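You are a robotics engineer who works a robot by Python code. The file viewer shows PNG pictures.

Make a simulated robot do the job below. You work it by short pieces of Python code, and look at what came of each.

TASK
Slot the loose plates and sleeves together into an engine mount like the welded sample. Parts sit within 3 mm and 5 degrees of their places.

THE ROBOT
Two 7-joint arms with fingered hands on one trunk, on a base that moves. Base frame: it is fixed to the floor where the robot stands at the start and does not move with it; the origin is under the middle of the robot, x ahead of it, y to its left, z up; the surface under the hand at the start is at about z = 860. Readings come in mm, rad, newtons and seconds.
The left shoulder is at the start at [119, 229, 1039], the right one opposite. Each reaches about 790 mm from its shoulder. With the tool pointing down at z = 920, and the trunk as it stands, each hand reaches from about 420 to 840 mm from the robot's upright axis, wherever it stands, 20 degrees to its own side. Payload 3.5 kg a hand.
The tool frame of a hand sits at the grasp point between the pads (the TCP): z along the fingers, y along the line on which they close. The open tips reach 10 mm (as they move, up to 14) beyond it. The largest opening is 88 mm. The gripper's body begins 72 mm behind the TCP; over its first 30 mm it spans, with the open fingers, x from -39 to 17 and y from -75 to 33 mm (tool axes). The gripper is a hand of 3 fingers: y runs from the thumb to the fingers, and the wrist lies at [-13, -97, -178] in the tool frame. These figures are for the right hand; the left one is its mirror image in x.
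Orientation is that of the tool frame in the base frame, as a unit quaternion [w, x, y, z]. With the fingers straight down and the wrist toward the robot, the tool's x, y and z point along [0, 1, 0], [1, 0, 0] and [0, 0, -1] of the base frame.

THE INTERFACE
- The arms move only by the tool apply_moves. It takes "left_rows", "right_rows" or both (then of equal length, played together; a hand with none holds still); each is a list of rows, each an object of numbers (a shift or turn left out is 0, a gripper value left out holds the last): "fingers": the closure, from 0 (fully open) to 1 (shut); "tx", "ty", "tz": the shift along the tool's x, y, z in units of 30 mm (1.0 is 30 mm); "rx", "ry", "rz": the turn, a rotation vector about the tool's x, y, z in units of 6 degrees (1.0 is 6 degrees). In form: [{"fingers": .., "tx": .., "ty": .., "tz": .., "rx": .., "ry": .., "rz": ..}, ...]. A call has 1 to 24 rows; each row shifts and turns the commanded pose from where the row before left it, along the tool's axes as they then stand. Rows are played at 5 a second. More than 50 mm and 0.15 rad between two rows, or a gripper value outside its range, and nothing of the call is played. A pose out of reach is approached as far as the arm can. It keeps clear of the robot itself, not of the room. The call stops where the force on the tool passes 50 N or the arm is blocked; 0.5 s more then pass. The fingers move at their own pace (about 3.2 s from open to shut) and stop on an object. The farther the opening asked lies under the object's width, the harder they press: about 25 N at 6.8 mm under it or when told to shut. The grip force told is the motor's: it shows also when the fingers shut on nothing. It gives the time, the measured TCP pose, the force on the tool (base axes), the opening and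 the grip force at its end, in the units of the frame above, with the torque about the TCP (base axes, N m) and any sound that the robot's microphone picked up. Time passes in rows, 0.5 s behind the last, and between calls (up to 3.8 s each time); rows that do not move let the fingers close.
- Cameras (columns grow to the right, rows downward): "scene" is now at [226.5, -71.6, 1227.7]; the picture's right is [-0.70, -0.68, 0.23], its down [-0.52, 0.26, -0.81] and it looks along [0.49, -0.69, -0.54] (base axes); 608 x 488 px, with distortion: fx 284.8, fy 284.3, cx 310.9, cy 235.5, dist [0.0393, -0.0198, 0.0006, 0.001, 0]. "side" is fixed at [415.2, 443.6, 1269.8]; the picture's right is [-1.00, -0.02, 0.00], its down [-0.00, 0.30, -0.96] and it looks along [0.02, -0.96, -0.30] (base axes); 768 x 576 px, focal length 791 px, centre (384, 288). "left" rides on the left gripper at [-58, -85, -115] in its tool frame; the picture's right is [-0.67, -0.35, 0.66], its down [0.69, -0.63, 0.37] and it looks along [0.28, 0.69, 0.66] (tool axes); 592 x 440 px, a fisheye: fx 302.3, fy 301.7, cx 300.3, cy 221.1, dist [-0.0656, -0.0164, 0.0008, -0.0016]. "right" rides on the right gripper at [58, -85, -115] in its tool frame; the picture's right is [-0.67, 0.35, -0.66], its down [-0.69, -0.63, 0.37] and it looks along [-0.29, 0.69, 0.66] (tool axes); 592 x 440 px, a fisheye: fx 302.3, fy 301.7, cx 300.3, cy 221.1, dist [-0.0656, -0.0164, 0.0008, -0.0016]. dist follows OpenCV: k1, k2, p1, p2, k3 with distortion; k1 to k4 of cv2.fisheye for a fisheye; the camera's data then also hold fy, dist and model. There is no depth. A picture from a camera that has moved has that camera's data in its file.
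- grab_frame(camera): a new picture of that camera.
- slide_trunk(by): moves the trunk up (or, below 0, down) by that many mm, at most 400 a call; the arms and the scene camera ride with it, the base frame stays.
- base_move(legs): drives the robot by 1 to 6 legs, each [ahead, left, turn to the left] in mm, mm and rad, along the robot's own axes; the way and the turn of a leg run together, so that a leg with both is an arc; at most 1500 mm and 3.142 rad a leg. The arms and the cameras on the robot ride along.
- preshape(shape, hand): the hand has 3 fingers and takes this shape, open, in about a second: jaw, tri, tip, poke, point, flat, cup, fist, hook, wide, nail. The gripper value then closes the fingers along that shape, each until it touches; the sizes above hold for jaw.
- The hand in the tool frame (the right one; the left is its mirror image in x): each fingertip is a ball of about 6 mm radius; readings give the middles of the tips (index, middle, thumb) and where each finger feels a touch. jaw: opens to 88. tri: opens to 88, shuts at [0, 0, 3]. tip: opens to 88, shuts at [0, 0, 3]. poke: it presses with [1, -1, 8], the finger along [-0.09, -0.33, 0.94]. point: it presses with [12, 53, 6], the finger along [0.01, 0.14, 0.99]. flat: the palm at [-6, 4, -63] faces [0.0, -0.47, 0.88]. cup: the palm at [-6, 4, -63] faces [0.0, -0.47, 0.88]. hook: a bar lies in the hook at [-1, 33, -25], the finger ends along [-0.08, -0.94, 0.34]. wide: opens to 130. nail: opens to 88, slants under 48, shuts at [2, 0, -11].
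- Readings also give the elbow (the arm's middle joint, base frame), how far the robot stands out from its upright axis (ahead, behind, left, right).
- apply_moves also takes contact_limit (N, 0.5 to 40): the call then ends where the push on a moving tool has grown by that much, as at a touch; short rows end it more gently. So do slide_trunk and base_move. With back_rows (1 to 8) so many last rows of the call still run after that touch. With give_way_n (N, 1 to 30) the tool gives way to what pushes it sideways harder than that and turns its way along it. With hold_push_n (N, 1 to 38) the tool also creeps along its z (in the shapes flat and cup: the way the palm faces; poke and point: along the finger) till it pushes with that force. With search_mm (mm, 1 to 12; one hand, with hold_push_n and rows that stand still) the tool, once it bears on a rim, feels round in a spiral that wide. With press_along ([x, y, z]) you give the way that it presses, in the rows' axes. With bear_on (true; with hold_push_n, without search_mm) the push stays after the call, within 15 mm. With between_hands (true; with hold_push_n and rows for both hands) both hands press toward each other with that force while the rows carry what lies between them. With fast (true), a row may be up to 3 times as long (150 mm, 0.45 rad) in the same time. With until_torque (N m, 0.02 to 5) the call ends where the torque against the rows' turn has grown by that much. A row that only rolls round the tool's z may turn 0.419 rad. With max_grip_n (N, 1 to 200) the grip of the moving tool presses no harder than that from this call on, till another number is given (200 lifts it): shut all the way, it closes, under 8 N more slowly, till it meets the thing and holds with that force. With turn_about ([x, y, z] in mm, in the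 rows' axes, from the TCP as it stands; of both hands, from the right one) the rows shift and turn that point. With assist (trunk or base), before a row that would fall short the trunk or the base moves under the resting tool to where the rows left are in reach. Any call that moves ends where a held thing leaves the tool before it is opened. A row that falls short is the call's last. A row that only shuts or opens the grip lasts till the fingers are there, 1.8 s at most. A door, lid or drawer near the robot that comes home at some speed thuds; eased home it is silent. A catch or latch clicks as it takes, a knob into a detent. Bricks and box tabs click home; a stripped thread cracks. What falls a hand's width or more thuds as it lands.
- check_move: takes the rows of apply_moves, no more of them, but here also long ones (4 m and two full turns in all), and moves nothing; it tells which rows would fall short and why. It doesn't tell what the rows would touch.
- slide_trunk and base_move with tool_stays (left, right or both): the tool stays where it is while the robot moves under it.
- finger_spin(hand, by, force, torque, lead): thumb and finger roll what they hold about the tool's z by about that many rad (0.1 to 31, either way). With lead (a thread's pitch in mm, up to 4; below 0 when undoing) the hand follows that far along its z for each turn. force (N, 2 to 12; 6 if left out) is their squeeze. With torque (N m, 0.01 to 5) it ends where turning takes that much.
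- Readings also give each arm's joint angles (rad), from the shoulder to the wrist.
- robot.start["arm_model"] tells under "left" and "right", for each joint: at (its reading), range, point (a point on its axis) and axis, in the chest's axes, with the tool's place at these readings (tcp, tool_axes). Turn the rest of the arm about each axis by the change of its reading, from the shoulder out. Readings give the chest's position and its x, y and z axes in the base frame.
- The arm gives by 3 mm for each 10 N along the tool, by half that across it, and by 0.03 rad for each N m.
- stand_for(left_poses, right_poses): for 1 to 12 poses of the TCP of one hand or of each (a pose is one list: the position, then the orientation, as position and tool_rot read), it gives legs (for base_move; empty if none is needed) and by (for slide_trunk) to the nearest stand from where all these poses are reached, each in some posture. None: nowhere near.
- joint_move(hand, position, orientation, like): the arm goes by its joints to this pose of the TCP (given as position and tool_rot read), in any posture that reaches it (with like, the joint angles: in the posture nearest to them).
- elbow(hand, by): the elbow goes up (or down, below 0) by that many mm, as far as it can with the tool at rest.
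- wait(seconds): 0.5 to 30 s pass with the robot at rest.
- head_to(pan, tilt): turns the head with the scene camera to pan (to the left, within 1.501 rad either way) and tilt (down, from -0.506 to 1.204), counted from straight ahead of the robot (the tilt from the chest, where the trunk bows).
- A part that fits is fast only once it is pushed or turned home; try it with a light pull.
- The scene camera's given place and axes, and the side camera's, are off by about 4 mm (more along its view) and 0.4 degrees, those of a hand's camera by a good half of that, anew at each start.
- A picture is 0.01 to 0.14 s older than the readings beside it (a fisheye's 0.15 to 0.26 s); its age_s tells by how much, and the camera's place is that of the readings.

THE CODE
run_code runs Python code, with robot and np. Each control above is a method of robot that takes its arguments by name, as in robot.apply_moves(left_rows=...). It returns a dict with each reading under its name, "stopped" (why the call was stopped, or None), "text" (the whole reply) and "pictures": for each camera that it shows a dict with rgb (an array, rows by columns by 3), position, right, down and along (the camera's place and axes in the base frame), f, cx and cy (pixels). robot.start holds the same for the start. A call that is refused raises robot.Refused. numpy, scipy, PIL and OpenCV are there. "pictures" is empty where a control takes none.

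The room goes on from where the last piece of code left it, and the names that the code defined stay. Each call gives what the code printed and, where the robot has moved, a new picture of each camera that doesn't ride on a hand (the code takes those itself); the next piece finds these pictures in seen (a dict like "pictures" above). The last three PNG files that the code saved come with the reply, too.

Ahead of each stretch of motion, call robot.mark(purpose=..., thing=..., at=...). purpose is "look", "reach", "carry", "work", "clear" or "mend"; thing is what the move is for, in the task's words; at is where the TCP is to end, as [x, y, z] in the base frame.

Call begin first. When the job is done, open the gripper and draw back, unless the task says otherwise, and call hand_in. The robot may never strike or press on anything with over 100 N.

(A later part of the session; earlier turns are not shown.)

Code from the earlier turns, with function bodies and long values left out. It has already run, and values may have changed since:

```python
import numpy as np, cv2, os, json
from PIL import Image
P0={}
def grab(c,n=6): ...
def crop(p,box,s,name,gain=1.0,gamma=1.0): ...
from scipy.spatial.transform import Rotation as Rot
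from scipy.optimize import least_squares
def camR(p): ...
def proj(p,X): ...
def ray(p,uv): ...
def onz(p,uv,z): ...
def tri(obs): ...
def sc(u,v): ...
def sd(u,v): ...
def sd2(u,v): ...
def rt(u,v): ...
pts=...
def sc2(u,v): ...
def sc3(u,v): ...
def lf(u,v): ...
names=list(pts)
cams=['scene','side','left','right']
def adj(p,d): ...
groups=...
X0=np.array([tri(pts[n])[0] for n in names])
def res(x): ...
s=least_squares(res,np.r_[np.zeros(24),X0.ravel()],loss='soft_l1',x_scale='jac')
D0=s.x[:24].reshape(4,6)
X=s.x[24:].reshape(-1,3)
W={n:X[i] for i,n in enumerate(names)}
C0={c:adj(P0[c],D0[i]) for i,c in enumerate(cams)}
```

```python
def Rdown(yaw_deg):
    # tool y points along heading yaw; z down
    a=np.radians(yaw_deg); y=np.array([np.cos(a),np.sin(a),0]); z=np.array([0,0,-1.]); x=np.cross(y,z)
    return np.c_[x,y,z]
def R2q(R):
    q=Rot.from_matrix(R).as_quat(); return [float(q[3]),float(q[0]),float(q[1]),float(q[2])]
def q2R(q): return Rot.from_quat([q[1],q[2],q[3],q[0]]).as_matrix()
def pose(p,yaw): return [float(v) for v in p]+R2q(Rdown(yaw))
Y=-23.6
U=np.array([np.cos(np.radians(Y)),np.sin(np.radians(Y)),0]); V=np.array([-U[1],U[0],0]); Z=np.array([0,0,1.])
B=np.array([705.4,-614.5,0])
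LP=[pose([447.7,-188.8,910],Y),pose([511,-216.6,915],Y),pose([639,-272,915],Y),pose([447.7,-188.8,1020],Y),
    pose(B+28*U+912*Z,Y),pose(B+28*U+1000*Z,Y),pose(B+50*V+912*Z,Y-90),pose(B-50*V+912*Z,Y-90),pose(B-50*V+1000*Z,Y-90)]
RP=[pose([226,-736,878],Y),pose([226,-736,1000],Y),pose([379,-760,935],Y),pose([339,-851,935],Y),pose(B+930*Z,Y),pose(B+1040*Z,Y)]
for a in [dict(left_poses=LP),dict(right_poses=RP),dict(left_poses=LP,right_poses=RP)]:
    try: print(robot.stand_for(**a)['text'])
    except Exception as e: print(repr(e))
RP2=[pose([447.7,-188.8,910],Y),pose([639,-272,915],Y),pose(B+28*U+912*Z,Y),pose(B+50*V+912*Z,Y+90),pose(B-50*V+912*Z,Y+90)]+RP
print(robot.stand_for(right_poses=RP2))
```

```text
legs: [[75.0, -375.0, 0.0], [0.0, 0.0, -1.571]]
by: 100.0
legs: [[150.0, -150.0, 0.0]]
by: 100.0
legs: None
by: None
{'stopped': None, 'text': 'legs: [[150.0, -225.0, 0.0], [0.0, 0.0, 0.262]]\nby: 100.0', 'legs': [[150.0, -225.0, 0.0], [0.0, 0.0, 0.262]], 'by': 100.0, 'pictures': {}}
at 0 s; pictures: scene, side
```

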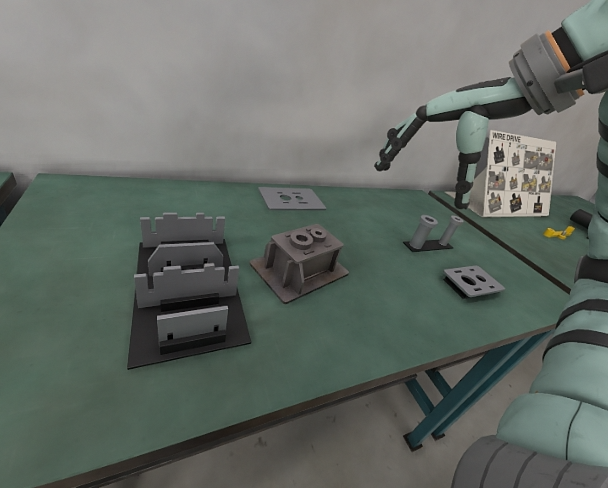

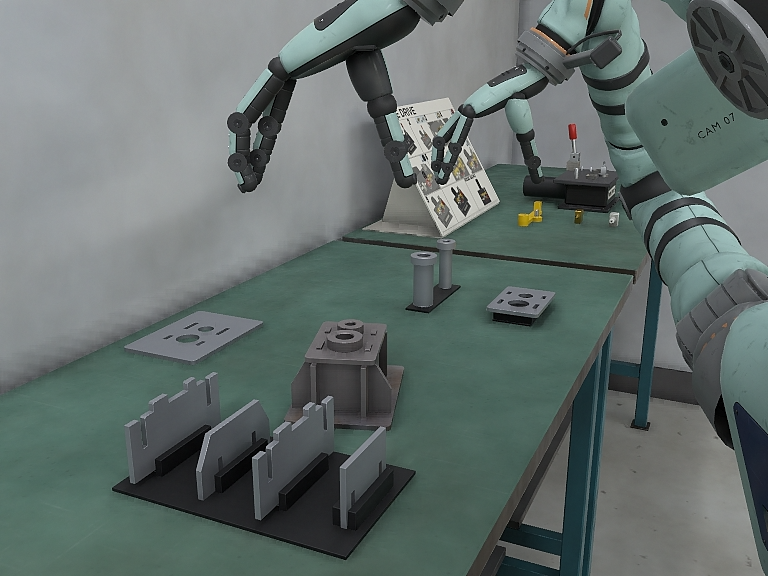

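```python
AM=robot.start['arm_model']
def rodr(a,t):
    K=np.array([[0,-a[2],a[1]],[a[2],0,-a[0]],[-a[1],a[0],0]]); return np.eye(3)+np.sin(t)*K+(1-np.cos(t))*K@K
ARM={}
for h in AM:
    m=AM[h]; ax=np.array(m['axis']); ax/=np.linalg.norm(ax,axis=1)[:,None]
    ARM[h]=dict(at=np.array(m['at']),rng=np.array(m['range']),pt=np.array(m['point']),ax=ax,tcp=np.array(m['tcp']),R=np.array(m['tool_axes']).T)
def fk(h,q):
    m=ARM[h]; R=np.eye(3); t=np.zeros(3); ps=[];axs=[]
    for i in range(7):
        ps.append(R@m['pt'][i]+t); axs.append(R@m['ax'][i])
        Ri=rodr(m['ax'][i],q[i]-m['at'][i]); ti=m['pt'][i]-Ri@m['pt'][i]
        t=R@ti+t; R=R@Ri
    return R@m['tcp']+t,R@m['R'],np.array(ps),np.array(axs)
def ik(h,p,R,q0,it=60,center=0.05):
    m=ARM[h]; q=np.array(q0,float); lo,hi=m['rng'].T
    for k in range(it):
        pp,RR,ps,axs=fk(h,q)
        e=np.r_[(p-pp)/300,Rot.from_matrix(R@RR.T).as_rotvec()]
        J=np.r_[np.cross(axs,pp-ps).T/300,axs.T]
        Ji=J.T@np.linalg.inv(J@J.T+1e-3*np.eye(6))
        g=(1/(q-lo+.05)**2-1/(hi-q+.05)**2); g=np.clip(g*center,-.1,.1)
        dq=Ji@e+((np.eye(7)-Ji@J)@g if k<it-5 else 0)
        n=np.abs(dq).max()
        if n>.3: dq*=.3/n
        q=np.clip(q+dq,lo,hi)
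    pp,RR,ps,axs=fk(h,q)
    return q,np.linalg.norm(p-pp)+300*np.linalg.norm(Rot.from_matrix(R@RR.T).as_rotvec()),min((q-lo).min(),(hi-q).min()),ps[3]
CH0=np.array(robot.start['chest position']); CA0=np.array(robot.start['chest axes']).T
def chest_at(x,y,hd,ch=CH0,ca=CA0):
    Rz=rodr([0,0,1],np.radians(hd)); return Rz@ch+[x,y,0],Rz@ca
def evalstand(h,poses,x,y,hd,ch=CH0,ca=CA0,verbose=False):
    c,A=chest_at(x,y,hd,ch,ca); q=ARM[h]['at']; out=[]
    for ps in poses:
        p=A.T@(np.array(ps[:3])-c); R=A.T@q2R(ps[3:])
        q,e,mg,el=ik(h,p,R,q)
        out.append(round(mg,2) if e<2 else -round(e))
        if verbose: print(np.round(ps[:3]),q,round(e,1),round(mg,2),A@el+c)
    return out
import time
t=time.time()
for (u,v,hd) in [(140,-277,Y),(200,-277,Y),(200,-150,Y),(200,-150,0),(228,-146,15),(160,-100,0),(160,-200,-45),(200,-350,-45)]:
    x,y,_=u*U+v*V
    print(u,v,hd,'L',evalstand('left',LP,x,y,hd)); print('     R',evalstand('right',RP2,x,y,hd))
print(time.time()-t)
x,y,_=200*U-150*V
evalstand('right',RP2,x,y,0,verbose=True)
```

```text
140 -277 -23.6 L [-213, -31, np.float64(0.09), -26, -17, -57, -684, -717, -723]
     R [-704, -768, -556, -614, -541, -108, np.float64(0.05), np.float64(0.29), np.float64(0.44), np.float64(0.6), -17]
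200 -277 -23.6 L [-246, -190, np.float64(0.26), -97, np.float64(0.55), np.float64(0.31), -656, -603, -592]
     R [-696, -740, -467, -514, -419, -216, -42, np.float64(0.14), np.float64(0.27), -426, -431]
200 -150 -23.6 L [-300, -181, np.float64(0.18), -102, -27, -44, -611, -585, -626]
     R [-499, -527, -297, -398, -336, np.float64(0.01), np.float64(0.2), np.float64(0.32), np.float64(0.59), -246, -262]
200 -150 0 L [-93, np.float64(0.09), np.float64(0.62), np.float64(0.06), -150, -153, -738, -741, -732]
     R [-339, -236, np.float64(0.17), -32, -83, np.float64(0.12), np.float64(0.05), np.float64(0.25), np.float64(0.58), np.float64(0.25), np.float64(0.25)]
228 -146 15 L [-7, np.float64(0.23), np.float64(0.62), np.float64(0.16), -371, -290, -770, -802, -778]
     R [-240, -61, np.float64(0.56), np.float64(0.35), np.float64(0.2), np.float64(0.14), -9, np.float64(0.21), np.float64(0.25), np.float64(0.47), np.float64(0.67)]
160 -100 0 L [np.float64(0.08), np.float64(0.31), np.float64(0.66), np.float64(0.24), -213, -226, -752, -778, -767]
     R [-235, -142, np.float64(0.19), -121, -183, np.float64(0.34), np.float64(0.14), np.float64(0.5), np.float64(0.72), np.float64(0.28), np.float64(0.27)]
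160 -200 -45 L [-258, -201, np.float64(0.08), -116, np.float64(0.69), np.float64(0.46), -644, -556, -575]
     R [-701, -843, -740, -778, -728, np.float64(0.17), np.float64(0.33), -49, np.float64(0.05), -694, -690]
200 -350 -45 L [-255, -273, -116, -170, np.float64(0.59), np.float64(0.44), -627, -529, -570]
     R [-882, -1023, -848, -845, -755, -87, np.float64(0.09), -158, -41, -807, -786]
2.119577407836914
[ 448. -189.  910.] [-0.22  2.57  1.37  2.32  2.31 -1.49  2.96] 338.7 0.0 [ 353.29 -599.44 1239.4 ]
[ 639. -272.  915.] [-0.6   2.57  1.22  1.95  1.97 -1.55  2.47] 235.7 0.0 [ 409.   -610.26 1186.83]
[ 731. -626.  912.] [-0.43  2.4   0.52  1.61  1.88 -0.9   1.29] 0.0 0.17 [ 370.02 -657.23 1177.89]
[ 725. -569.  912.] [-1.15  2.4   1.46  1.08  2.86 -1.44 -0.75] 32.0 0.0 [ 410.42 -667.58 1102.  ]
[ 685. -660.  912.] [-1.15  2.26  1.45  1.01  2.86 -1.61 -0.87] 82.9 0.0 [ 375.32 -694.36 1105.33]
[ 226. -736.  878.] [-0.9   0.31  1.59  2.39  2.19 -1.67  0.33] 0.0 0.12 [ -63.88 -540.57  929.87]
[ 226. -736. 1000.] [-1.1   0.51  1.93  2.23  2.56 -1.79  0.5 ] 0.0 0.05 [ -65.35 -575.15 1017.45]
[ 379. -760.  935.] [-0.6   0.93  1.53  2.26  2.11 -1.97  0.97] 0.0 0.25 [  59.05 -704.24  937.75]
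[ 339. -851.  935.] [-0.56  0.92  1.57  1.93  2.12 -2.01  0.64] 0.0 0.58 [  60.65 -702.45  928.9 ]
[ 705. -614.  930.] [-0.31  2.31  0.52  1.73  1.85 -1.03  1.39] 0.0 0.25 [ 346.43 -673.29 1177.89]
[ 705. -614. 1040.] [-0.21  2.32  0.69  1.54  2.13 -1.37  1.26] 0.0 0.25 [ 337.2  -668.35 1190.42]
at 0 s; pictures: none, as the robot has not moved
```

```python
def rodrN(a,t):
    K=np.array([[0,-a[2],a[1]],[a[2],0,-a[0]],[-a[1],a[0],0]]); return np.eye(3)+np.sin(t)[:,None,None]*K+(1-np.cos(t))[:,None,None]*(K@K)
def fkN(h,Q):
    m=ARM[h]; N=len(Q); R=np.tile(np.eye(3),(N,1,1)); t=np.zeros((N,3)); ps=[];axs=[]
    for i in range(7):
        ps.append(R@m['pt'][i]+t); axs.append(R@m['ax'][i])
        Ri=rodrN(m['ax'][i],Q[:,i]-m['at'][i]); ti=m['pt'][i]-Ri@m['pt'][i]
        t=np.einsum('nij,nj->ni',R,ti)+t; R=R@Ri
    return R@m['tcp']+t,R@m['R'],np.stack(ps,1),np.stack(axs,1)
def ikN(h,P,Rs,Q0,it=50,center=0.05):
    lo,hi=ARM[h]['rng'].T; Q=Q0.copy()
    for k in range(it+1):
        pp,RR,ps,axs=fkN(h,Q)
        e=np.c_[(P-pp)/300,Rot.from_matrix(Rs@RR.transpose(0,2,1)).as_rotvec()]
        if k==it: break
        J=np.concatenate([np.cross(axs,pp[:,None]-ps)/300,axs],2).transpose(0,2,1)
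        Ji=J.transpose(0,2,1)@np.linalg.inv(J@J.transpose(0,2,1)+5e-4*np.eye(6))
        dq=np.einsum('nij,nj->ni',Ji,e)
        if k<it-6:
            g=np.clip((1/(Q-lo+.05)**2-1/(hi-Q+.05)**2)*center,-.1,.1)
            dq+=np.einsum('nij,nj->ni',np.eye(7)-Ji@J,g)
        n=np.abs(dq).max(1); dq*=np.minimum(1,.4/np.maximum(n,1e-9))[:,None]
        Q=np.clip(Q+dq,lo,hi)
    return Q,300*np.linalg.norm(e,axis=1),np.minimum((Q-lo).min(1),(hi-Q).min(1)),ps[:,3]
rng=np.random.default_rng(0)
def glob(h,poses,x,y,hd,ch=CH0,ca=CA0,N=40,verbose=False):
    c,A=chest_at(x,y,hd,ch,ca); lo,hi=ARM[h]['rng'].T
    P=np.repeat([A.T@(np.array(ps[:3])-c) for ps in poses],N,0); Rs=np.repeat([A.T@q2R(ps[3:]) for ps in poses],N,0)
    Q,e,mg,el=ikN(h,P,Rs,rng.uniform(lo,hi,(len(P),7)))
    out={1:[],-1:[]}
    for i,ps in enumerate(poses):
        for sg in (1,-1):
            idx=[j for j in range(i*N,i*N+N) if e[j]<2 and np.sign(Q[j,5])==sg]
            if idx:
                j=max(idx,key=lambda j:mg[j]); out[sg].append(float(round(mg[j],2)))
                if verbose: print(np.round(ps[:3]),sg,Q[j],round(mg[j],2),(A@el[j]+c).round())
            else: out[sg].append(None)
    return out
t=time.time()
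for (u,v,hd) in [(140,-277,Y),(200,-277,Y),(200,-150,Y),(200,-150,0),(228,-146,15),(160,-100,0),(160,-50,Y),(160,-200,-45),(200,-350,-45)]:
    x,y,_=u*U+v*V
    print(u,v,hd,'L',glob('left',LP,x,y,hd)); print('     R',glob('right',RP2,x,y,hd))
print(time.time()-t)
```

```text
140 -277 -23.6 L {1: [None, 0.01, 0.42, 0.05, None, None, None, None, None], -1: [None, 0.02, 0.44, 0.04, None, None, None, None, None]}
     R {1: [0.23, None, None, None, None, None, 0.05, 0.27, 0.32, 0.3, None], -1: [0.21, None, None, None, None, None, 0.06, 0.31, 0.48, 0.6, None]}
200 -277 -23.6 L {1: [None, None, 0.29, None, 0.55, 0.32, 0.34, None, None], -1: [None, None, 0.3, None, 0.88, 0.75, 0.34, None, None]}
     R {1: [0.12, 0.16, 0.55, None, 0.38, None, None, 0.15, 0.22, 0.64, 0.35], -1: [0.17, 0.08, 0.84, None, 0.38, None, None, 0.16, 0.28, 0.91, 0.86]}
200 -150 -23.6 L {1: [None, None, 0.18, None, None, None, None, None, None], -1: [None, None, 0.19, None, None, None, None, None, None]}
     R {1: [0.23, 0.51, 0.49, 0.46, 0.48, 0.01, 0.2, 0.24, 0.15, 0.55, 0.37], -1: [0.18, 0.68, 1.15, 0.46, 0.47, 0.01, 0.2, 0.33, 0.59, 1.1, 0.91]}
200 -150 0 L {1: [None, 0.09, 0.62, 0.06, None, None, None, None, None], -1: [None, 0.09, 0.63, 0.06, None, None, None, None, None]}
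     R {1: [0.28, 0.5, 0.53, 1.18, 1.02, 0.19, 0.25, 0.24, 0.6, 0.54, 0.46], -1: [0.23, 0.35, 0.79, 0.48, 0.29, 0.19, 0.32, 0.25, 0.6, 0.67, 0.83]}
228 -146 15 L {1: [None, 0.23, 0.64, 0.16, None, None, None, None, None], -1: [None, 0.24, 0.75, 0.17, None, None, None, None, None]}
     R {1: [0.08, 0.16, 0.49, 0.96, 0.92, 0.36, None, 0.37, 0.55, 0.39, 0.57], -1: [0.09, 0.05, 0.56, 0.52, 0.46, 0.36, None, 0.31, 0.49, 0.47, 0.68]}
160 -100 0 L {1: [0.08, 0.31, 0.66, 0.24, None, None, None, None, None], -1: [0.08, 0.31, 0.86, 0.24, None, None, None, None, None]}
     R {1: [0.09, 0.44, 0.61, 0.96, 0.76, 0.4, 0.39, 0.49, 0.78, 0.53, 0.65], -1: [0.09, 0.44, 0.99, 0.46, 0.3, 0.4, 0.27, 0.5, 0.72, 0.87, 0.96]}
160 -50 -23.6 L {1: [None, 0.03, 0.47, 0.06, None, None, None, None, None], -1: [None, 0.03, 0.47, 0.05, None, None, None, None, None]}
     R {1: [0.23, 0.63, 0.4, None, None, 0.42, 0.52, 0.64, 0.78, 0.4, 0.55], -1: [None, 0.76, 0.99, None, None, 0.42, 0.52, 0.71, 0.92, 1.16, 0.96]}
160 -200 -45 L {1: [None, None, 0.14, None, 0.69, 0.46, 0.86, 0.49, None], -1: [None, None, 0.14, None, 1.13, 0.88, 0.81, 0.48, None]}
     R {1: [0.12, None, None, None, None, 0.07, 0.16, 0.43, 0.14, None, None], -1: [0.12, None, None, None, None, 0.17, 0.34, 0.6, 0.77, None, None]}
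200 -350 -45 L {1: [None, None, 0.19, 0.08, 0.63, 0.45, 1.14, 1.16, 1.09], -1: [None, None, 0.23, 0.08, 0.85, 0.95, 0.45, 0.63, 0.43]}
     R {1: [None, None, None, None, None, None, 0.09, 0.38, 0.39, None, None], -1: [None, None, None, None, None, None, 0.1, 0.39, 0.39, None, None]}
2.62593150138855
at 0 s; pictures: none, as the robot has not moved
```

```python
for z in (0,150,300,600,850): print(z,onz(C0['left'],[(545,362),(468,415),(400,438),(520,425)],z).round().tolist(),onz(C0['right'],[(52,325),(3,240),(20,360),(3,300)],z).round().tolist())
RP3=[pose([447.7,-188.8,910],Y),pose([447.7,-188.8,1010],Y),pose([511,-217,915],Y),pose([639,-272,915],Y),pose(B+28*U+912*Z,Y),pose(B+50*V+912*Z,Y+90),pose(B-50*V+912*Z,Y+90),pose(B-50*V+1000*Z,Y+90)]+RP
for (u,v,hd) in [(120,-100,0),(140,-100,0),(160,-100,0),(140,-60,0),(140,-100,-10),(160,-100,-10),(160,-60,-10),(180,-80,-10),(180,-100,-15),(140,-140,0)]:
    x,y,_=u*U+v*V
    g=glob('right',RP3,x,y,hd); print(u,v,hd,'R',g[1]); print('            ',g[-1])
x,y,_=160*U-100*V
glob('right',RP3,x,y,-8,verbose=True)
```

```text
0 [[155.0, -197.0, 0.0], [201.0, 199.0, 0.0], [277.0, 525.0, 0.0], [-48.0, 19.0, 0.0]] [[150.0, -172.0, 0.0], [190.0, 260.0, 0.0], [-151.0, -110.0, 0.0], [-2.0, 92.0, 0.0]]
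150 [[181.0, -189.0, 150.0], [222.0, 161.0, 150.0], [289.0, 450.0, 150.0], [2.0, 2.0, 150.0]] [[161.0, -191.0, 150.0], [196.0, 189.0, 150.0], [-104.0, -136.0, 150.0], [27.0, 41.0, 150.0]]
300 [[207.0, -181.0, 300.0], [242.0, 124.0, 300.0], [301.0, 375.0, 300.0], [51.0, -14.0, 300.0]] [[171.0, -210.0, 300.0], [202.0, 118.0, 300.0], [-57.0, -163.0, 300.0], [55.0, -10.0, 300.0]]
600 [[259.0, -164.0, 600.0], [284.0, 49.0, 600.0], [325.0, 225.0, 600.0], [150.0, -47.0, 600.0]] [[192.0, -248.0, 600.0], [213.0, -24.0, 600.0], [36.0, -216.0, 600.0], [113.0, -111.0, 600.0]]
850 [[302.0, -150.0, 850.0], [318.0, -13.0, 850.0], [344.0, 100.0, 850.0], [232.0, -75.0, 850.0]] [[209.0, -280.0, 850.0], [222.0, -142.0, 850.0], [113.0, -260.0, 850.0], [161.0, -196.0, 850.0]]
120 -100 0 R [0.11, 0.25, 0.21, 0.49, 0.69, 0.48, None, None, 0.43, 0.51, 0.59, 0.85, 0.63, 0.76]
             [0.03, 0.15, 0.11, 0.56, 1.14, 0.47, None, None, 0.43, 0.49, 0.61, 0.85, 1.07, 1.02]
140 -100 0 R [0.1, 0.24, 0.18, 0.49, 0.65, 0.77, 0.47, None, 0.41, 0.33, 0.53, 0.81, 0.62, 0.71]
             [0.1, 0.09, 0.06, 0.49, 1.1, 0.58, 0.38, None, 0.41, 0.5, 0.55, 0.83, 0.97, 0.99]
160 -100 0 R [0.09, 0.23, 0.15, 0.44, 0.63, 0.96, 0.76, 0.51, 0.4, 0.4, 0.49, 0.78, 0.35, 0.66]
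             [0.09, 0.04, 0.03, 0.44, 0.99, 0.45, 0.37, 0.17, 0.4, 0.33, 0.5, 0.8, 0.87, 0.95]
140 -60 0 R [None, 0.11, 0.04, 0.38, 0.71, 0.7, None, None, 0.58, 0.45, 0.68, 0.85, 0.68, 0.78]
             [None, 0.07, 0.04, 0.38, 1.13, 0.5, None, None, 0.58, 0.48, 0.69, 0.85, 1.0, 0.99]
140 -100 -10 R [0.25, 0.25, 0.35, 0.6, 0.54, 0.16, None, None, 0.31, 0.45, 0.5, 0.81, 0.59, 0.6]
             [0.02, 0.14, 0.18, 0.65, 1.22, 0.16, None, None, 0.3, 0.43, 0.57, 0.9, 1.11, 1.05]
160 -100 -10 R [0.23, 0.24, 0.31, 0.61, 0.51, 0.67, 0.42, None, 0.29, 0.42, 0.45, 0.81, 0.44, 0.52]
             [0.0, 0.1, 0.14, 0.59, 1.14, 0.65, 0.41, None, 0.29, 0.42, 0.5, 0.84, 1.01, 1.02]
160 -60 -10 R [0.08, 0.22, 0.17, 0.51, 0.56, 0.62, None, None, 0.45, 0.42, 0.58, 0.8, 0.58, 0.61]
             [0.04, 0.09, 0.11, 0.51, 1.16, 0.6, None, None, 0.44, 0.53, 0.62, 0.88, 1.02, 1.02]
180 -80 -10 R [0.14, 0.28, 0.21, 0.51, 0.44, 0.88, 0.67, 0.35, 0.35, 0.43, 0.47, 0.79, 0.38, 0.47]
             [0.08, 0.07, 0.08, 0.51, 1.04, 0.51, 0.44, 0.22, 0.35, 0.39, 0.51, 0.84, 0.91, 0.99]
180 -100 -15 R [0.28, 0.33, 0.36, 0.6, 0.44, 0.71, 0.54, None, 0.22, 0.38, 0.4, 0.45, 0.49, 0.38]
             [0.02, 0.09, 0.16, 0.57, 1.13, 0.67, 0.52, None, 0.23, 0.38, 0.46, 0.79, 0.99, 1.02]
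140 -140 0 R [0.25, 0.24, 0.32, 0.54, 0.61, 0.81, 0.64, 0.24, 0.25, 0.38, 0.4, 0.76, 0.59, 0.65]
             [0.05, 0.11, 0.11, 0.53, 1.08, 0.61, 0.41, 0.24, 0.25, 0.38, 0.43, 0.76, 0.96, 0.98]
[ 448. -189.  910.] 1 [ 2.58  0.55 -1.57  2.31 -2.09  1.84 -1.2 ] 0.2 [ 430. -400. 1228.]
[ 448. -189.  910.] -1 [ 2.22  0.49 -1.28  2.31  2.47 -2.46 -2.8 ] 0.2 [ 483. -414. 1137.]
[ 448. -189. 1010.] 1 [ 2.71  0.7  -1.42  2.18 -1.94  2.   -1.53] 0.26 [ 391. -436. 1265.]
[ 448. -189. 1010.] -1 [ 2.88  0.71 -1.6   2.18  2.47 -1.76  2.75] 0.08 [ 352. -428. 1294.]
[ 511. -217.  915.] 1 [ 2.51  0.69 -1.66  2.23 -2.17  1.79 -1.39] 0.28 [ 434. -449. 1216.]
[ 511. -217.  915.] -1 [ 2.46  0.69 -1.61  2.23  2.1  -1.86  2.9 ] 0.11 [ 442. -453. 1204.]
[ 639. -272.  915.] 1 [ 2.31  0.83 -1.68  1.92 -2.31  1.7  -1.78] 0.55 [ 449. -505. 1168.]
[ 639. -272.  915.] -1 [ 2.16  0.83 -1.5   1.92  1.87 -1.89  2.44] 0.56 [ 461. -517. 1132.]
[ 731. -626.  912.] 1 [1.42 0.25 0.73 1.41 2.02 2.2  2.1 ] 0.66 [ 474. -457.  900.]
[ 731. -626.  912.] -1 [ 1.33  1.17 -0.54  1.4   1.5  -1.74  1.2 ] 1.11 [ 373. -651.  989.]
[ 725. -569.  912.] 1 [ 1.8   1.13 -1.32  0.78 -1.38  1.73  1.36] 0.75 [ 417. -612. 1062.]
[ 725. -569.  912.] -1 [ 1.51  0.88 -0.26  0.77  2.23 -2.23 -0.35] 0.63 [ 438. -590.  992.]
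[ 685. -660.  912.] 1 [ 1.81  1.19 -1.45  0.56 -1.36  1.95  1.01] 0.53 [ 402. -625. 1066.]
[ 685. -660.  912.] -1 [ 1.54  1.03 -0.31  0.55  2.36 -2.34 -0.52] 0.5 [ 417. -616. 1017.]
[ 226. -736.  878.] 1 [ 2.3   1.05  1.71  2.21  0.99  2.04 -0.05] 0.3 [ 377. -606. 1166.]
[ 226. -736.  878.] -1 [ 2.24  1.05  1.72  2.21 -0.73 -2.11 -1.78] 0.3 [ 383. -608. 1154.]
[ 226. -736. 1000.] 1 [2.59 0.91 1.33 2.08 0.67 2.12 0.17] 0.38 [ 365. -551. 1236.]
[ 226. -736. 1000.] -1 [ 2.54  0.92  1.33  2.08 -0.96 -2.18 -1.49] 0.42 [ 371. -556. 1227.]
[ 379. -760.  935.] 1 [2.22 0.62 1.72 2.06 1.14 2.03 0.53] 0.45 [ 460. -507. 1144.]
[ 379. -760.  935.] -1 [-0.34  1.18  1.24  2.02  2.   -1.92  0.87] 0.5 [  58. -681.  944.]
[ 339. -851.  935.] 1 [2.16 0.94 1.73 1.69 1.14 2.04 0.58] 0.81 [ 412. -591. 1135.]
[ 339. -851.  935.] -1 [-0.3   1.18  1.3   1.67  2.   -1.95  0.54] 0.84 [  63. -682.  941.]
[ 705. -614.  930.] 1 [1.51 0.13 0.88 1.55 1.77 2.28 1.89] 0.53 [ 484. -419.  913.]
[ 705. -614.  930.] -1 [ 1.31  1.24 -0.51  1.54  1.58 -1.82  1.3 ] 0.97 [ 357. -663.  997.]
[ 705. -614. 1040.] 1 [1.84 0.2  0.99 1.38 1.48 2.34 1.77] 0.53 [ 504. -411. 1018.]
[ 705. -614. 1040.] -1 [ 1.82  1.36 -0.95  1.37  1.85 -1.83  1.26] 1.01 [ 360. -651. 1094.]
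at 0 s; pictures: none, as the robot has not moved
```

```python
w1=np.array([511.3,-216.6,0]); w2=np.array([638.8,-272.2,0]); gs=np.array([575.5,-244.8,0]); pl=np.array([447.7,-188.8,0])
tp=np.array([226,-736,0.]); sb=np.array([379,-760,0.]); ss=np.array([339,-851,0.])
def pp(a,za,ha,b,zb,hb,yb=Y,ya=Y): return [(a+ha*Z,ya),(a+za*Z,ya),(a+ha*Z,ya),(b+hb*Z,yb),(b+zb*Z,yb),(b+hb*Z,yb)]
seqs=[pp(w2,912,1000,B+28*U,912,960),pp(w1,912,1010,B-28*U,912,960),pp(gs,910,1000,B+50*V,912,985,Y+90),pp(pl,910,1000,B-50*V,912,985,Y+90),pp(tp,880,960,B,932,960),pp(sb,938,1020,B+19*V,938,1020),pp(ss,938,1020,B-23*V,938,1020)]
def simN(stands,q0s):
    cs,As=zip(*[chest_at(*(u*U+v*V)[:2],hd) for u,v,hd in stands]); cs=np.array(cs); As=np.array(As)
    Q=np.array(q0s,float); prev=None; out=[]; qs=[]
    for sq in seqs:
        mn=np.full(len(Q),9.)
        for p,yw in sq:
            n=1 if prev is None else max(1,int(np.linalg.norm(p-prev[0])/60))
            for k in range(1,n+1):
                pk,yk=(p,yw) if prev is None else (prev[0]+(p-prev[0])*k/n,prev[1]+(yw-prev[1])*k/n)
                Q,e,mg,el=ikN('right',np.einsum('nji,nj->ni',As,pk-cs),As.transpose(0,2,1)@Rdown(yk),Q,it=40 if prev is None else 14)
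                mn=np.minimum(mn,np.where(e<2,mg,-e/100))
            prev=(p,yw); qs.append(Q.copy())
        out.append(mn)
    return np.array(out).T,np.array(qs)
stands=[]
for hd in (-15,-5,5,15):
    off=rodr([0,0,1],np.radians(hd))@np.array([119,-229,0])
    for su,sv in [(330,-340),(350,-300),(350,-340),(330,-380),(320,-430)]:
        stands.append((round(su-off@U),round(sv-off@V),hd))
oa,qa=simN(stands,[[2.31,0.83,-1.68,1.92,-2.31,1.7,-1.78]]*len(stands))
ob,qb=simN(stands,[[2.16,0.83,-1.5,1.92,1.87,-1.89,2.44]]*len(stands))
for s_,a,b in zip(stands,oa,ob): print(s_,a,b)
```

```text
(178, -131, -15) [ 0.35  0.26 -6.83 -7.42 -5.57 -0.57 -1.74] [ 0.59  0.2   0.36  0.07 -0.74 -1.01 -0.63]
(198, -91, -15) [ 0.33  0.26 -6.21 -7.85 -5.71 -1.1  -2.29] [ 0.51  0.12  0.28  0.   -0.21 -0.39 -0.08]
(198, -131, -15) [ 0.41  0.23 -6.76 -7.58 -5.13 -0.63 -1.8 ] [ 0.53  0.16  0.31  0.05 -0.52 -0.75 -0.38]
(178, -171, -15) [ 0.41  0.24 -6.68 -6.77 -5.02 -0.1  -1.26] [ 0.62  0.24  0.4   0.12 -1.12 -1.41 -0.99]
(168, -221, -15) [ 0.42  0.23 -6.09 -6.91 -4.65  0.16 -0.65] [  0.64   0.33  -0.21 -12.38  -1.78  -2.08  -1.63]
(144, -161, -5) [ 0.33  0.3  -6.79 -7.43 -5.5  -0.54 -1.75] [ 0.58  0.17  0.35  0.03 -0.15 -0.38 -0.04]
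(164, -121, -5) [ 0.3   0.29 -7.07 -7.9  -5.76 -1.01 -2.27] [ 0.5   0.09  0.26 -0.03  0.07  0.04  0.12]
(164, -161, -5) [ 0.38  0.28 -6.78 -7.62 -5.15 -0.6  -1.7 ] [ 0.52  0.13  0.29  0.   -0.03 -0.17  0.04]
(144, -201, -5) [  0.39   0.29  -6.57 -12.97  -5.03  -0.14  -1.24] [ 0.61  0.22  0.39  0.08 -0.5  -0.8  -0.37]
(134, -251, -5) [ 0.41  0.3  -6.09 -6.86 -4.7  -1.6  -1.16] [  0.72   0.3   -0.21 -12.86 -12.48  -1.6   -1.16]
(116, -196, 5) [ 0.3   0.34 -6.85 -7.45 -5.57 -1.03 -1.57] [0.58 0.14 0.34 0.   0.08 0.05 0.14]
(136, -156, 5) [ 0.27  0.3  -6.21 -7.96 -5.81 -1.4  -2.  ] [ 0.49  0.05  0.25 -0.07  0.18  0.19  0.27]
(136, -196, 5) [ 0.35  0.32 -6.78 -7.38 -5.17 -1.36 -1.64] [ 0.51  0.1   0.27 -0.03  0.05  0.1   0.19]
(116, -236, 5) [ 0.37  0.34 -6.31 -6.9  -5.05 -0.83 -1.21] [ 0.61  0.19  0.38  0.04 -0.23 -0.16  0.05]
(106, -286, 5) [ 0.4   0.36 -6.   -6.93 -4.68 -1.05 -0.87] [  0.71   0.28  -0.2  -13.1  -12.13 -11.01 -11.15]
(94, -235, 15) [ 0.27  0.37 -6.61 -7.45 -5.68 -2.02 -2.08] [ 0.57  0.11  0.32 -0.05  0.06  0.2   0.3 ]
(114, -195, 15) [  0.25   0.29  -7.   -13.5   -5.84  -2.42  -2.43] [ 0.48  0.02  0.23 -0.11 -4.86 -2.63 -3.03]
(114, -235, 15) [ 0.31  0.34 -6.84 -7.48 -5.25 -2.33 -2.45] [ 0.5   0.06  0.26 -0.07 -3.65 -2.3  -2.94]
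(94, -275, 15) [ 0.34  0.38 -6.3  -7.32 -5.07 -1.73 -2.07] [ 0.6   0.16  0.36  0.01 -0.3   0.11  0.21]
(84, -325, 15) [ 0.37  0.41 -6.31 -6.91 -4.74 -1.03 -1.86] [  0.71   0.27  -0.21 -13.46 -13.    -1.02  -1.86]
at 0 s; pictures: none, as the robot has not moved
```

```python
def row_between(p0,R0,p1,R1):
    d=R0.T@(np.array(p1)-p0)/30; r=np.degrees(Rot.from_matrix(R0.T@R1).as_rotvec())/6
    return dict(tx=float(d[0]),ty=float(d[1]),tz=float(d[2]),rx=float(r[0]),ry=float(r[1]),rz=float(r[2]))
def chk_stand(u,v,hd,wps,h='right'):
    o=u*U+v*V; Rz=rodr([0,0,1],np.radians(hd))
    p=np.array(robot.start[h+'_position']); R=q2R(robot.start[h+'_tool_rot']); rows=[]
    for q,yw in wps:
        p1=Rz.T@(q-o); R1=Rz.T@Rdown(yw); rows.append(row_between(p,R,p1,R1)); p,R=p1,R1
    return robot.check_move(**{h+'_rows':rows})
for st in [(144,-201,-5),(125,-190,5)]:
    for nm,w in [('walls',seqs[0]+seqs[1]),('cross',seqs[2]+seqs[3]),('top',seqs[4]+seqs[5])]:
        try: print(st,nm,chk_stand(*st,w)['text'])
        except Exception as e: print(repr(e))
```

```text
(144, -201, -5) walls right hand would fall short: row 1, 2, 3, 4, 5, 6, 7, 8, 9, 10 (row 1: joint 2 at its end (1 is at the shoulder); short by 191.0 mm and 0.122 rad; another posture of the arm reaches the last pose; with assist the robot looks for a place from which the rows are in reach)
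right fingertips at the last pose, as now bent (base frame): [[704.0, -315.0, 960.0], [700.0, -328.0, 959.0], [608.0, -288.0, 961.0]]
(144, -201, -5) cross right hand would fall short: row 1, 2, 3, 4, 5, 6, 7, 8, 9, 10, 11, 12 (row 1: joint 2 at its end (1 is at the shoulder); short by 186.0 mm and 0.122 rad; another posture of the arm reaches the last pose; with assist the robot looks for a place from which the rows are in reach)
right fingertips at the last pose, as now bent (base frame): [[677.0, -312.0, 985.0], [691.0, -316.0, 984.0], [650.0, -408.0, 986.0]]
(144, -201, -5) top right hand would fall short: row 2 (row 2: joint 4 at its end (1 is at the shoulder); short by 31.0 mm and 0.0 rad; another posture of the arm reaches the last pose; with assist the robot looks for a place from which the rows are in reach)
right fingertips at the last pose, as now bent (base frame): [[736.0, -306.0, 1020.0], [733.0, -319.0, 1019.0], [641.0, -279.0, 1021.0]]
(125, -190, 5) walls right hand would fall short: row 1, 2, 3, 4, 7, 8, 9, 10 (row 1: joint 2 at its end (1 is at the shoulder); short by 101.0 mm and 0.105 rad; another posture of the arm reaches the last pose; with assist the robot looks for a place from which the rows are in reach)
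right fingertips at the last pose, as now bent (base frame): [[650.0, -451.0, 960.0], [644.0, -464.0, 959.0], [560.0, -408.0, 961.0]]
(125, -190, 5) cross right hand would fall short: row 1, 2, 3, 4, 5, 6, 7, 8, 9, 10, 11, 12 (row 1: joint 2 at its end (1 is at the shoulder); short by 102.0 mm and 0.122 rad; another posture of the arm reaches the last pose; with assist the robot looks for a place from which the rows are in reach)
right fingertips at the last pose, as now bent (base frame): [[624.0, -444.0, 985.0], [637.0, -450.0, 984.0], [581.0, -533.0, 986.0]]
(125, -190, 5) top every row is in reach
right fingertips at the last pose, as now bent (base frame): [[683.0, -448.0, 1020.0], [677.0, -461.0, 1019.0], [594.0, -405.0, 1021.0]]
at 0 s; pictures: scene, side
```

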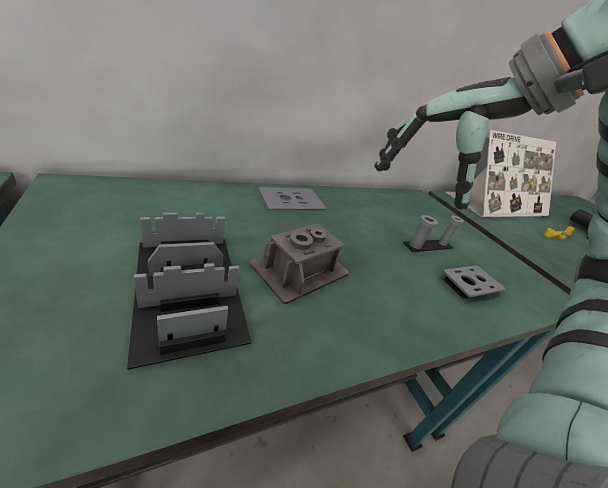

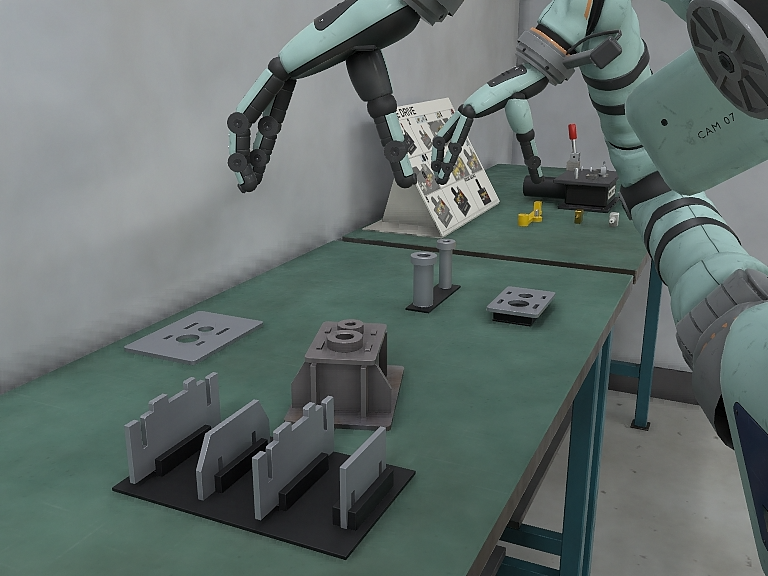

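```python
def relpose(st,p,yaw):
    u,v,hd=st; return (u*U+v*V+rodr([0,0,1],np.radians(hd))@np.array(p,float),yaw+hd)
for st in [(144,-201,-5),(125,-190,5),(120,-220,5),(150,-170,0)]:
    pre=[relpose(st,[450,-420,850],0),relpose(st,[680,-350,850],0)]
    for nm,w in [('walls',seqs[0]+seqs[1]),('cross',seqs[2]+seqs[3]),('top',seqs[2][1:]+seqs[4][:4])]:
        try: print(st,nm,chk_stand(*st,pre+w)['text'].split('\n')[0])
        except Exception as e: print(repr(e))
    print('direct',chk_stand(*st,[(B+950*Z,Y)]+seqs[0])['text'].split('\n')[0])
```

```text
(144, -201, -5) walls right hand would fall short: row 3, 4, 5, 6, 7, 8, 9, 10, 11, 12 (row 3: joint 1, 2 at its end (1 is at the shoulder); short by 307.0 mm and 0.227 rad; another posture of the arm reaches the last pose; with assist the robot looks for a place from which the rows are in reach)
(144, -201, -5) cross right hand would fall short: row 3, 4, 5, 6, 7, 8, 9, 10, 11, 12, 13, 14 (row 3: joint 1, 2 at its end (1 is at the shoulder); short by 303.0 mm and 0.209 rad; another posture of the arm reaches the last pose; with assist the robot looks for a place from which the rows are in reach)
(144, -201, -5) top right hand would fall short: row 3, 4, 5, 6, 7, 8, 9 (row 3: joint 1, 2 at its end (1 is at the shoulder); short by 296.0 mm and 0.209 rad; another posture of the arm reaches the last pose; with assist the robot looks for a place from which the rows are in reach)
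direct right hand would fall short: row 1, 2, 3, 4, 5, 6, 7 (row 1: joint 2 at its end (1 is at the shoulder); short by 9.0 mm and 0.0 rad; another posture of the arm reaches the last pose; with assist the robot looks for a place from which the rows are in reach)
(125, -190, 5) walls right hand would fall short: row 3, 4, 5, 6, 9, 10, 11, 12 (row 3: joint 2 at its end (1 is at the shoulder); short by 182.0 mm and 0.297 rad; another posture of the arm reaches the last pose; with assist the robot looks for a place from which the rows are in reach)
(125, -190, 5) cross right hand would fall short: row 3, 4, 5, 6, 7, 8, 9, 10, 11, 12, 13, 14 (row 3: joint 2 at its end (1 is at the shoulder); short by 179.0 mm and 0.244 rad; another posture of the arm reaches the last pose; with assist the robot looks for a place from which the rows are in reach)
(125, -190, 5) top right hand would fall short: row 3, 4, 5, 6, 7 (row 3: joint 1, 2 at its end (1 is at the shoulder); short by 175.0 mm and 0.262 rad; another posture of the arm reaches the last pose; with assist the robot looks for a place from which the rows are in reach)
direct right hand would fall short: row 2, 3, 4, 5 (row 2: joint 2 at its end (1 is at the shoulder); short by 142.0 mm and 0.0 rad; another posture of the arm reaches the last pose; with assist the robot looks for a place from which the rows are in reach)
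(120, -220, 5) walls right hand would fall short: row 3, 4, 5, 6, 9, 10, 11, 12 (row 3: joint 1, 2 at its end (1 is at the shoulder); short by 218.0 mm and 0.332 rad; another posture of the arm reaches the last pose; with assist the robot looks for a place from which the rows are in reach)
(120, -220, 5) cross right hand would fall short: row 3, 4, 5, 6, 7, 8, 9, 10, 11, 12, 13, 14 (row 3: joint 1, 2 at its end (1 is at the shoulder); short by 224.0 mm and 0.297 rad; another posture of the arm reaches the last pose; with assist the robot looks for a place from which the rows are in reach)
(120, -220, 5) top right hand would fall short: row 3, 4, 5, 6, 7, 9 (row 3: joint 1, 2 at its end (1 is at the shoulder); short by 215.0 mm and 0.314 rad; another posture of the arm reaches the last pose; with assist the robot looks for a place from which the rows are in reach)
direct right hand would fall short: row 2, 3, 4, 5 (row 2: joint 2 at its end (1 is at the shoulder); short by 194.0 mm and 0.0 rad; another posture of the arm reaches the last pose; with assist the robot looks for a place from which the rows are in reach)
(150, -170, 0) walls right hand would fall short: row 3, 4, 5, 6, 9, 10, 11, 12 (row 3: joint 2 at its end (1 is at the shoulder); short by 212.0 mm and 0.244 rad; another posture of the arm reaches the last pose; with assist the robot looks for a place from which the rows are in reach)
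(150, -170, 0) cross right hand would fall short: row 3, 4, 5, 6, 7, 8, 9, 10, 11, 12, 13, 14 (row 3: joint 2 at its end (1 is at the shoulder); short by 206.0 mm and 0.209 rad; another posture of the arm reaches the last pose; with assist the robot looks for a place from which the rows are in reach)
(150, -170, 0) top right hand would fall short: row 3, 4, 5, 6, 7 (row 3: joint 1, 2 at its end (1 is at the shoulder); short by 205.0 mm and 0.227 rad; another posture of the arm reaches the last pose; with assist the robot looks for a place from which the rows are in reach)
direct right hand would fall short: row 2, 3, 4, 5 (row 2: joint 2 at its end (1 is at the shoulder); short by 171.0 mm and 0.0 rad; another posture of the arm reaches the last pose; with assist the robot looks for a place from which the rows are in reach)
at 0 s; pictures: scene, side
```

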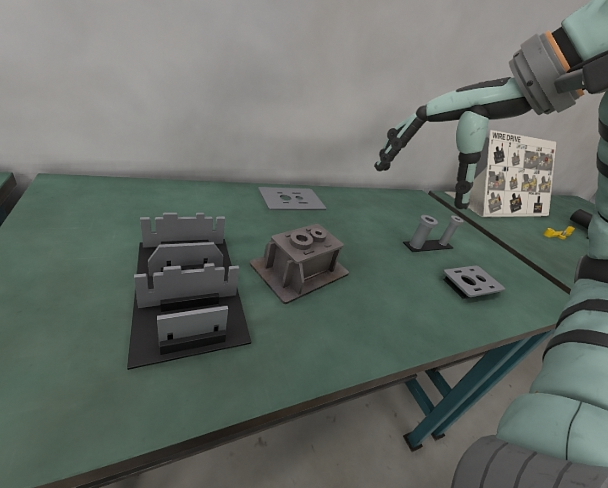

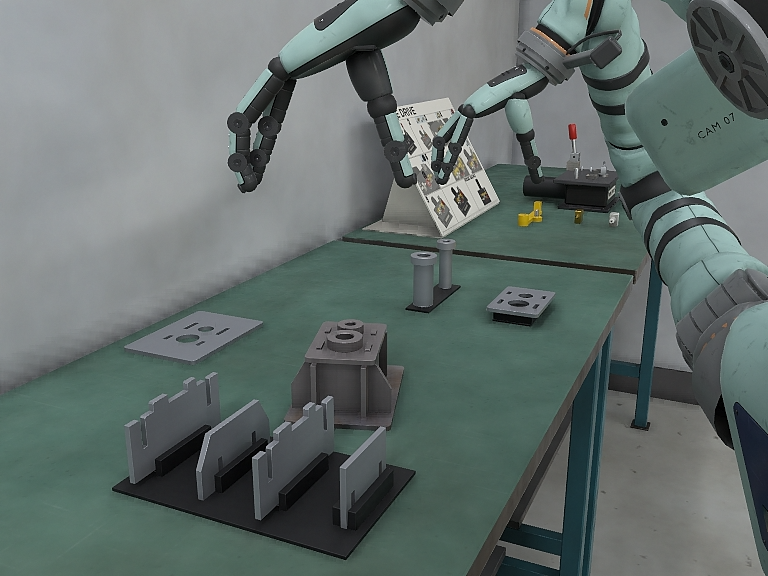

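```python
def sf(st,wps):
    u,v,hd=st; o=u*U+v*V; Rz=rodr([0,0,1],np.radians(hd))
    r=robot.stand_for(right_poses=[pose(Rz.T@(q-o),yw-hd) for q,yw in wps]); return r['legs'],r['by']
rackp=[(pl+910*Z,Y),(pl+960*Z,Y),(w1+912*Z,Y),(w1+1000*Z,Y)]
farp=[(B-50*V+912*Z,Y+90),(B-50*V+985*Z,Y+90)]
topp=[(tp+880*Z,Y),(tp+980*Z,Y),(ss+938*Z,Y)]
for st in [(144,-201,-5),(125,-190,5),(116,-220,5),(135,-185,0),(130,-215,0),(160,-160,-10),(175,-135,-15)]:
    print(st,sf(st,rackp),sf(st,farp),sf(st,topp))
```

```text
(144, -201, -5) ([], 0.0) ([[150.0, -75.0, 0.0]], 0.0) ([], -100.0)
(125, -190, 5) ([], 0.0) ([[150.0, -75.0, 0.0]], 0.0) ([], 0.0)
(116, -220, 5) ([], 100.0) ([[150.0, -75.0, 0.0]], 0.0) ([], 0.0)
(135, -185, 0) ([], 0.0) ([[150.0, -75.0, 0.0]], 0.0) ([], 0.0)
(130, -215, 0) ([], 0.0) ([[150.0, -75.0, 0.0]], 0.0) ([], -100.0)
(160, -160, -10) ([], 0.0) ([[150.0, -75.0, 0.0]], 0.0) ([], 0.0)
(175, -135, -15) ([], 0.0) ([[150.0, -75.0, 0.0]], 0.0) ([], 0.0)
at 0 s; pictures: scene, side
```

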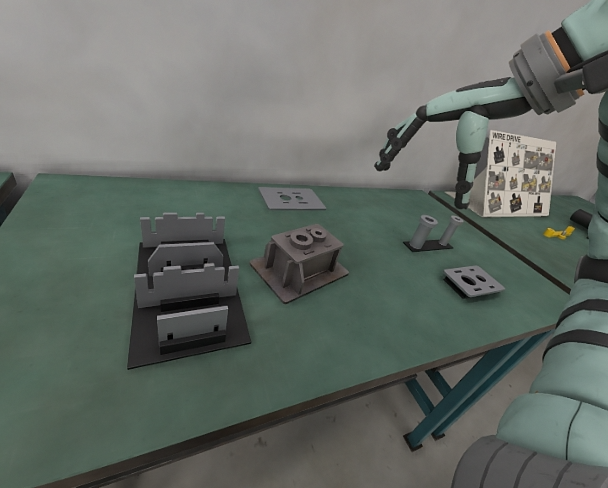

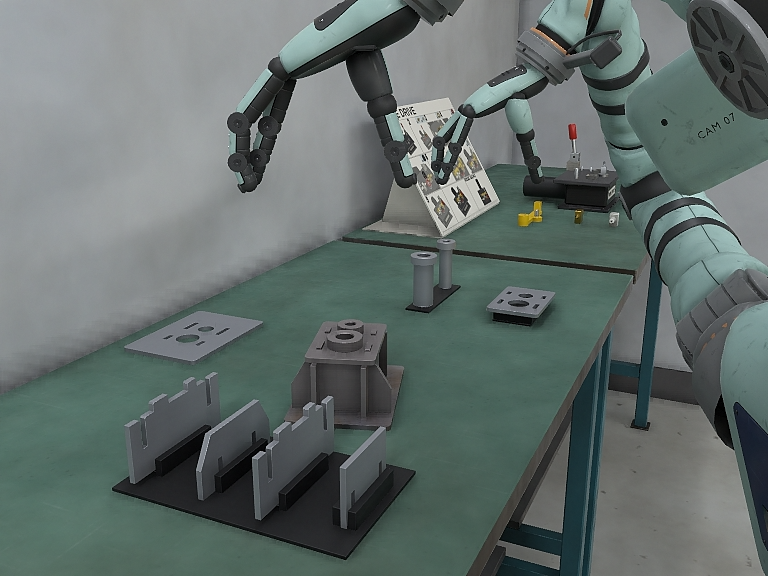

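```python
for st in [(144,-201,-5),(160,-200,-5),(175,-200,-5),(190,-200,-5),(160,-230,-5),(160,-200,5),(180,-190,0),(200,-160,-10)]:
    x,y,_=st[0]*U+st[1]*V; c,A=chest_at(x,y,st[2])
    q4=[ik('right',A.T@(p-c),A.T@Rdown(yw),[1.54,1.03,-0.31,0.55,2.36,-2.34,-0.52])[0][3].round(2) for p,yw in farp]
    print(st,q4,sf(st,rackp),sf(st,farp[:1]),sf(st,farp[1:]),sf(st,topp))
```

```text
(144, -201, -5) [np.float64(0.68), np.float64(0.46)] ([], 0.0) ([[150.0, 0.0, 0.0]], 0.0) ([[150.0, -75.0, 0.0]], 0.0) ([], -100.0)
(160, -200, -5) [np.float64(0.86), np.float64(0.72)] ([], 0.0) ([[150.0, 0.0, 0.0]], 0.0) ([[150.0, 0.0, 0.0]], 0.0) ([], -100.0)
(175, -200, -5) [np.float64(1.0), np.float64(0.88)] ([], 0.0) ([[150.0, 0.0, 0.0]], 0.0) ([[150.0, 0.0, 0.0]], 0.0) ([], -100.0)
(190, -200, -5) [np.float64(1.11), np.float64(1.01)] ([], 0.0) ([[75.0, -75.0, 0.0]], 0.0) ([[150.0, 0.0, 0.0]], 0.0) ([], -100.0)
(160, -230, -5) [np.float64(0.88), np.float64(0.74)] ([], 0.0) ([[150.0, 0.0, 0.0]], 0.0) ([[150.0, 0.0, 0.0]], 0.0) ([], -100.0)
(160, -200, 5) [np.float64(1.06), np.float64(0.95)] ([], 0.0) ([[75.0, -75.0, 0.0]], 0.0) ([[75.0, -75.0, 0.0]], 0.0) ([], 0.0)
(180, -190, 0) [np.float64(1.12), np.float64(1.02)] ([], 0.0) ([[75.0, -75.0, 0.0]], 0.0) ([[75.0, -75.0, 0.0]], 0.0) ([], 0.0)
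(200, -160, -10) [np.float64(1.05), np.float64(0.93)] ([], 0.0) ([[75.0, -75.0, 0.0]], 0.0) ([[150.0, 0.0, 0.0]], 0.0) ([], 0.0)
at 0 s; pictures: scene, side
```

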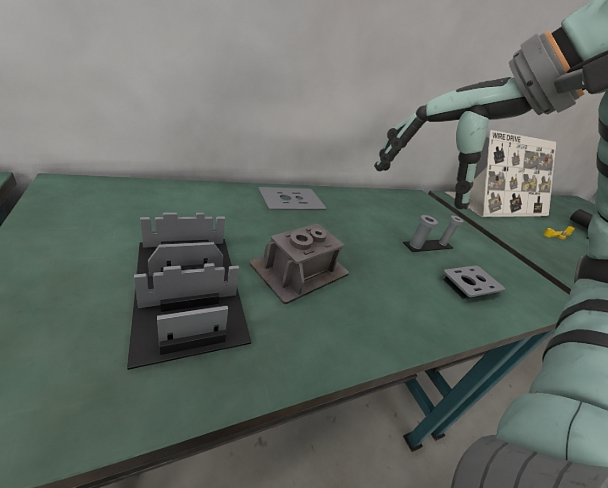

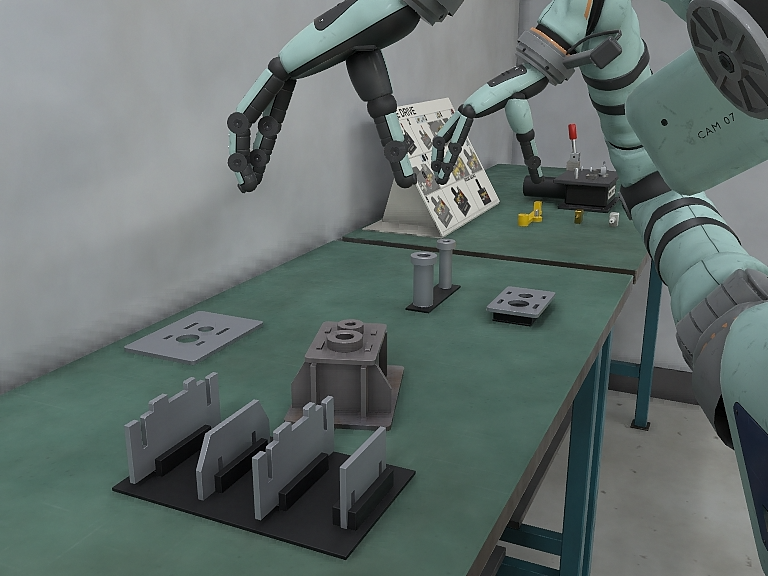

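```python
def chk_mirror(u,v,hd,wps):
    o=u*U+v*V; Rz=rodr([0,0,1],np.radians(hd)); h='left'
    p=np.array(robot.start[h+'_position']); R=q2R(robot.start[h+'_tool_rot']); rows=[]
    for q,yw in wps:
        p1=Rz.T@(q-o)*[1,-1,1]; R1=Rdown(-(yw-hd)); rows.append(row_between(p,R,p1,R1)); p,R=p1,R1
    return robot.check_move(left_rows=rows)['text'].split('\n')[0]
for hd in (15,30,45):
  for su in (330,360,400):
    off=rodr([0,0,1],np.radians(hd))@np.array([119,-229,0]); st=(round(su-off@U),round(-350-off@V),hd)
    print(su,st,chk_stand(*st,[(B-50*V-100*U+985*Z,Y+45)]+farp[::-1])['text'].split('\n')[0],sf(st,farp))
for st in [(144,-201,-5),(160,-190,0)]:
    print(st,chk_mirror(*st,seqs[0]+seqs[1])); print(chk_mirror(*st,seqs[2]));print(chk_mirror(*st,seqs[3]))
```

```text
330 (94, -245, 15) right hand would fall short: row 2, 3 (row 2: joint 1, 5 at its end (1 is at the shoulder); short by 29.0 mm and 0.227 rad; another posture of the arm reaches the last pose; with assist the robot looks for a place from which the rows are in reach) ([[75.0, -150.0, 0.0]], 0.0)
360 (124, -245, 15) right hand would fall short: row 2, 3 (row 2: joint 1, 5 at its end (1 is at the shoulder); short by 19.0 mm and 0.14 rad; another posture of the arm reaches the last pose; with assist the robot looks for a place from which the rows are in reach) ([[75.0, -75.0, 0.0]], 0.0)
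400 (164, -245, 15) right hand would fall short: row 2, 3 (row 2: joint 5 at its end (1 is at the shoulder); short by 16.0 mm and 0.122 rad; another posture of the arm reaches the last pose; with assist the robot looks for a place from which the rows are in reach) ([[75.0, -75.0, 0.0]], 0.0)
330 (75, -310, 30) every row is in reach ([[75.0, -150.0, 0.0]], 0.0)
360 (105, -310, 30) every row is in reach ([[75.0, -75.0, 0.0]], 0.0)
400 (145, -310, 30) every row is in reach ([[75.0, -75.0, 0.0]], 0.0)
330 (73, -377, 45) right hand would fall short: row 2 (row 2: the arm is stretched; short by 3.0 mm and 0.017 rad; another posture of the arm reaches the last pose; with assist the robot looks for a place from which the rows are in reach) ([[0.0, -150.0, 0.0]], 0.0)
360 (103, -377, 45) every row is in reach ([[0.0, -150.0, 0.0]], 0.0)
400 (143, -377, 45) every row is in reach ([[0.0, -75.0, 0.0]], 0.0)
(144, -201, -5) every row is in reach
left hand would fall short: row 4, 5, 6 (row 4: joint 7 at its end (1 is at the shoulder); short by 162.0 mm and 0.716 rad; another posture of the arm reaches the last pose; with assist the robot looks for a place from which the rows are in reach)
left hand would fall short: row 4, 5, 6 (row 4: joint 7 at its end (1 is at the shoulder); short by 216.0 mm and 0.681 rad; another posture of the arm reaches the last pose; with assist the robot looks for a place from which the rows are in reach)
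(160, -190, 0) every row is in reach
left hand would fall short: row 4, 5, 6 (row 4: joint 7 at its end (1 is at the shoulder); short by 153.0 mm and 0.681 rad; another posture of the arm reaches the last pose; with assist the robot looks for a place from which the rows are in reach)
left hand would fall short: row 1, 2, 3, 4, 5, 6 (row 1: the arm would meet the robot's body; short by 89.0 mm and 0.175 rad; another posture of the arm reaches the last pose; with assist the robot looks for a place from which the rows are in reach)
at 0 s; pictures: scene, side
```

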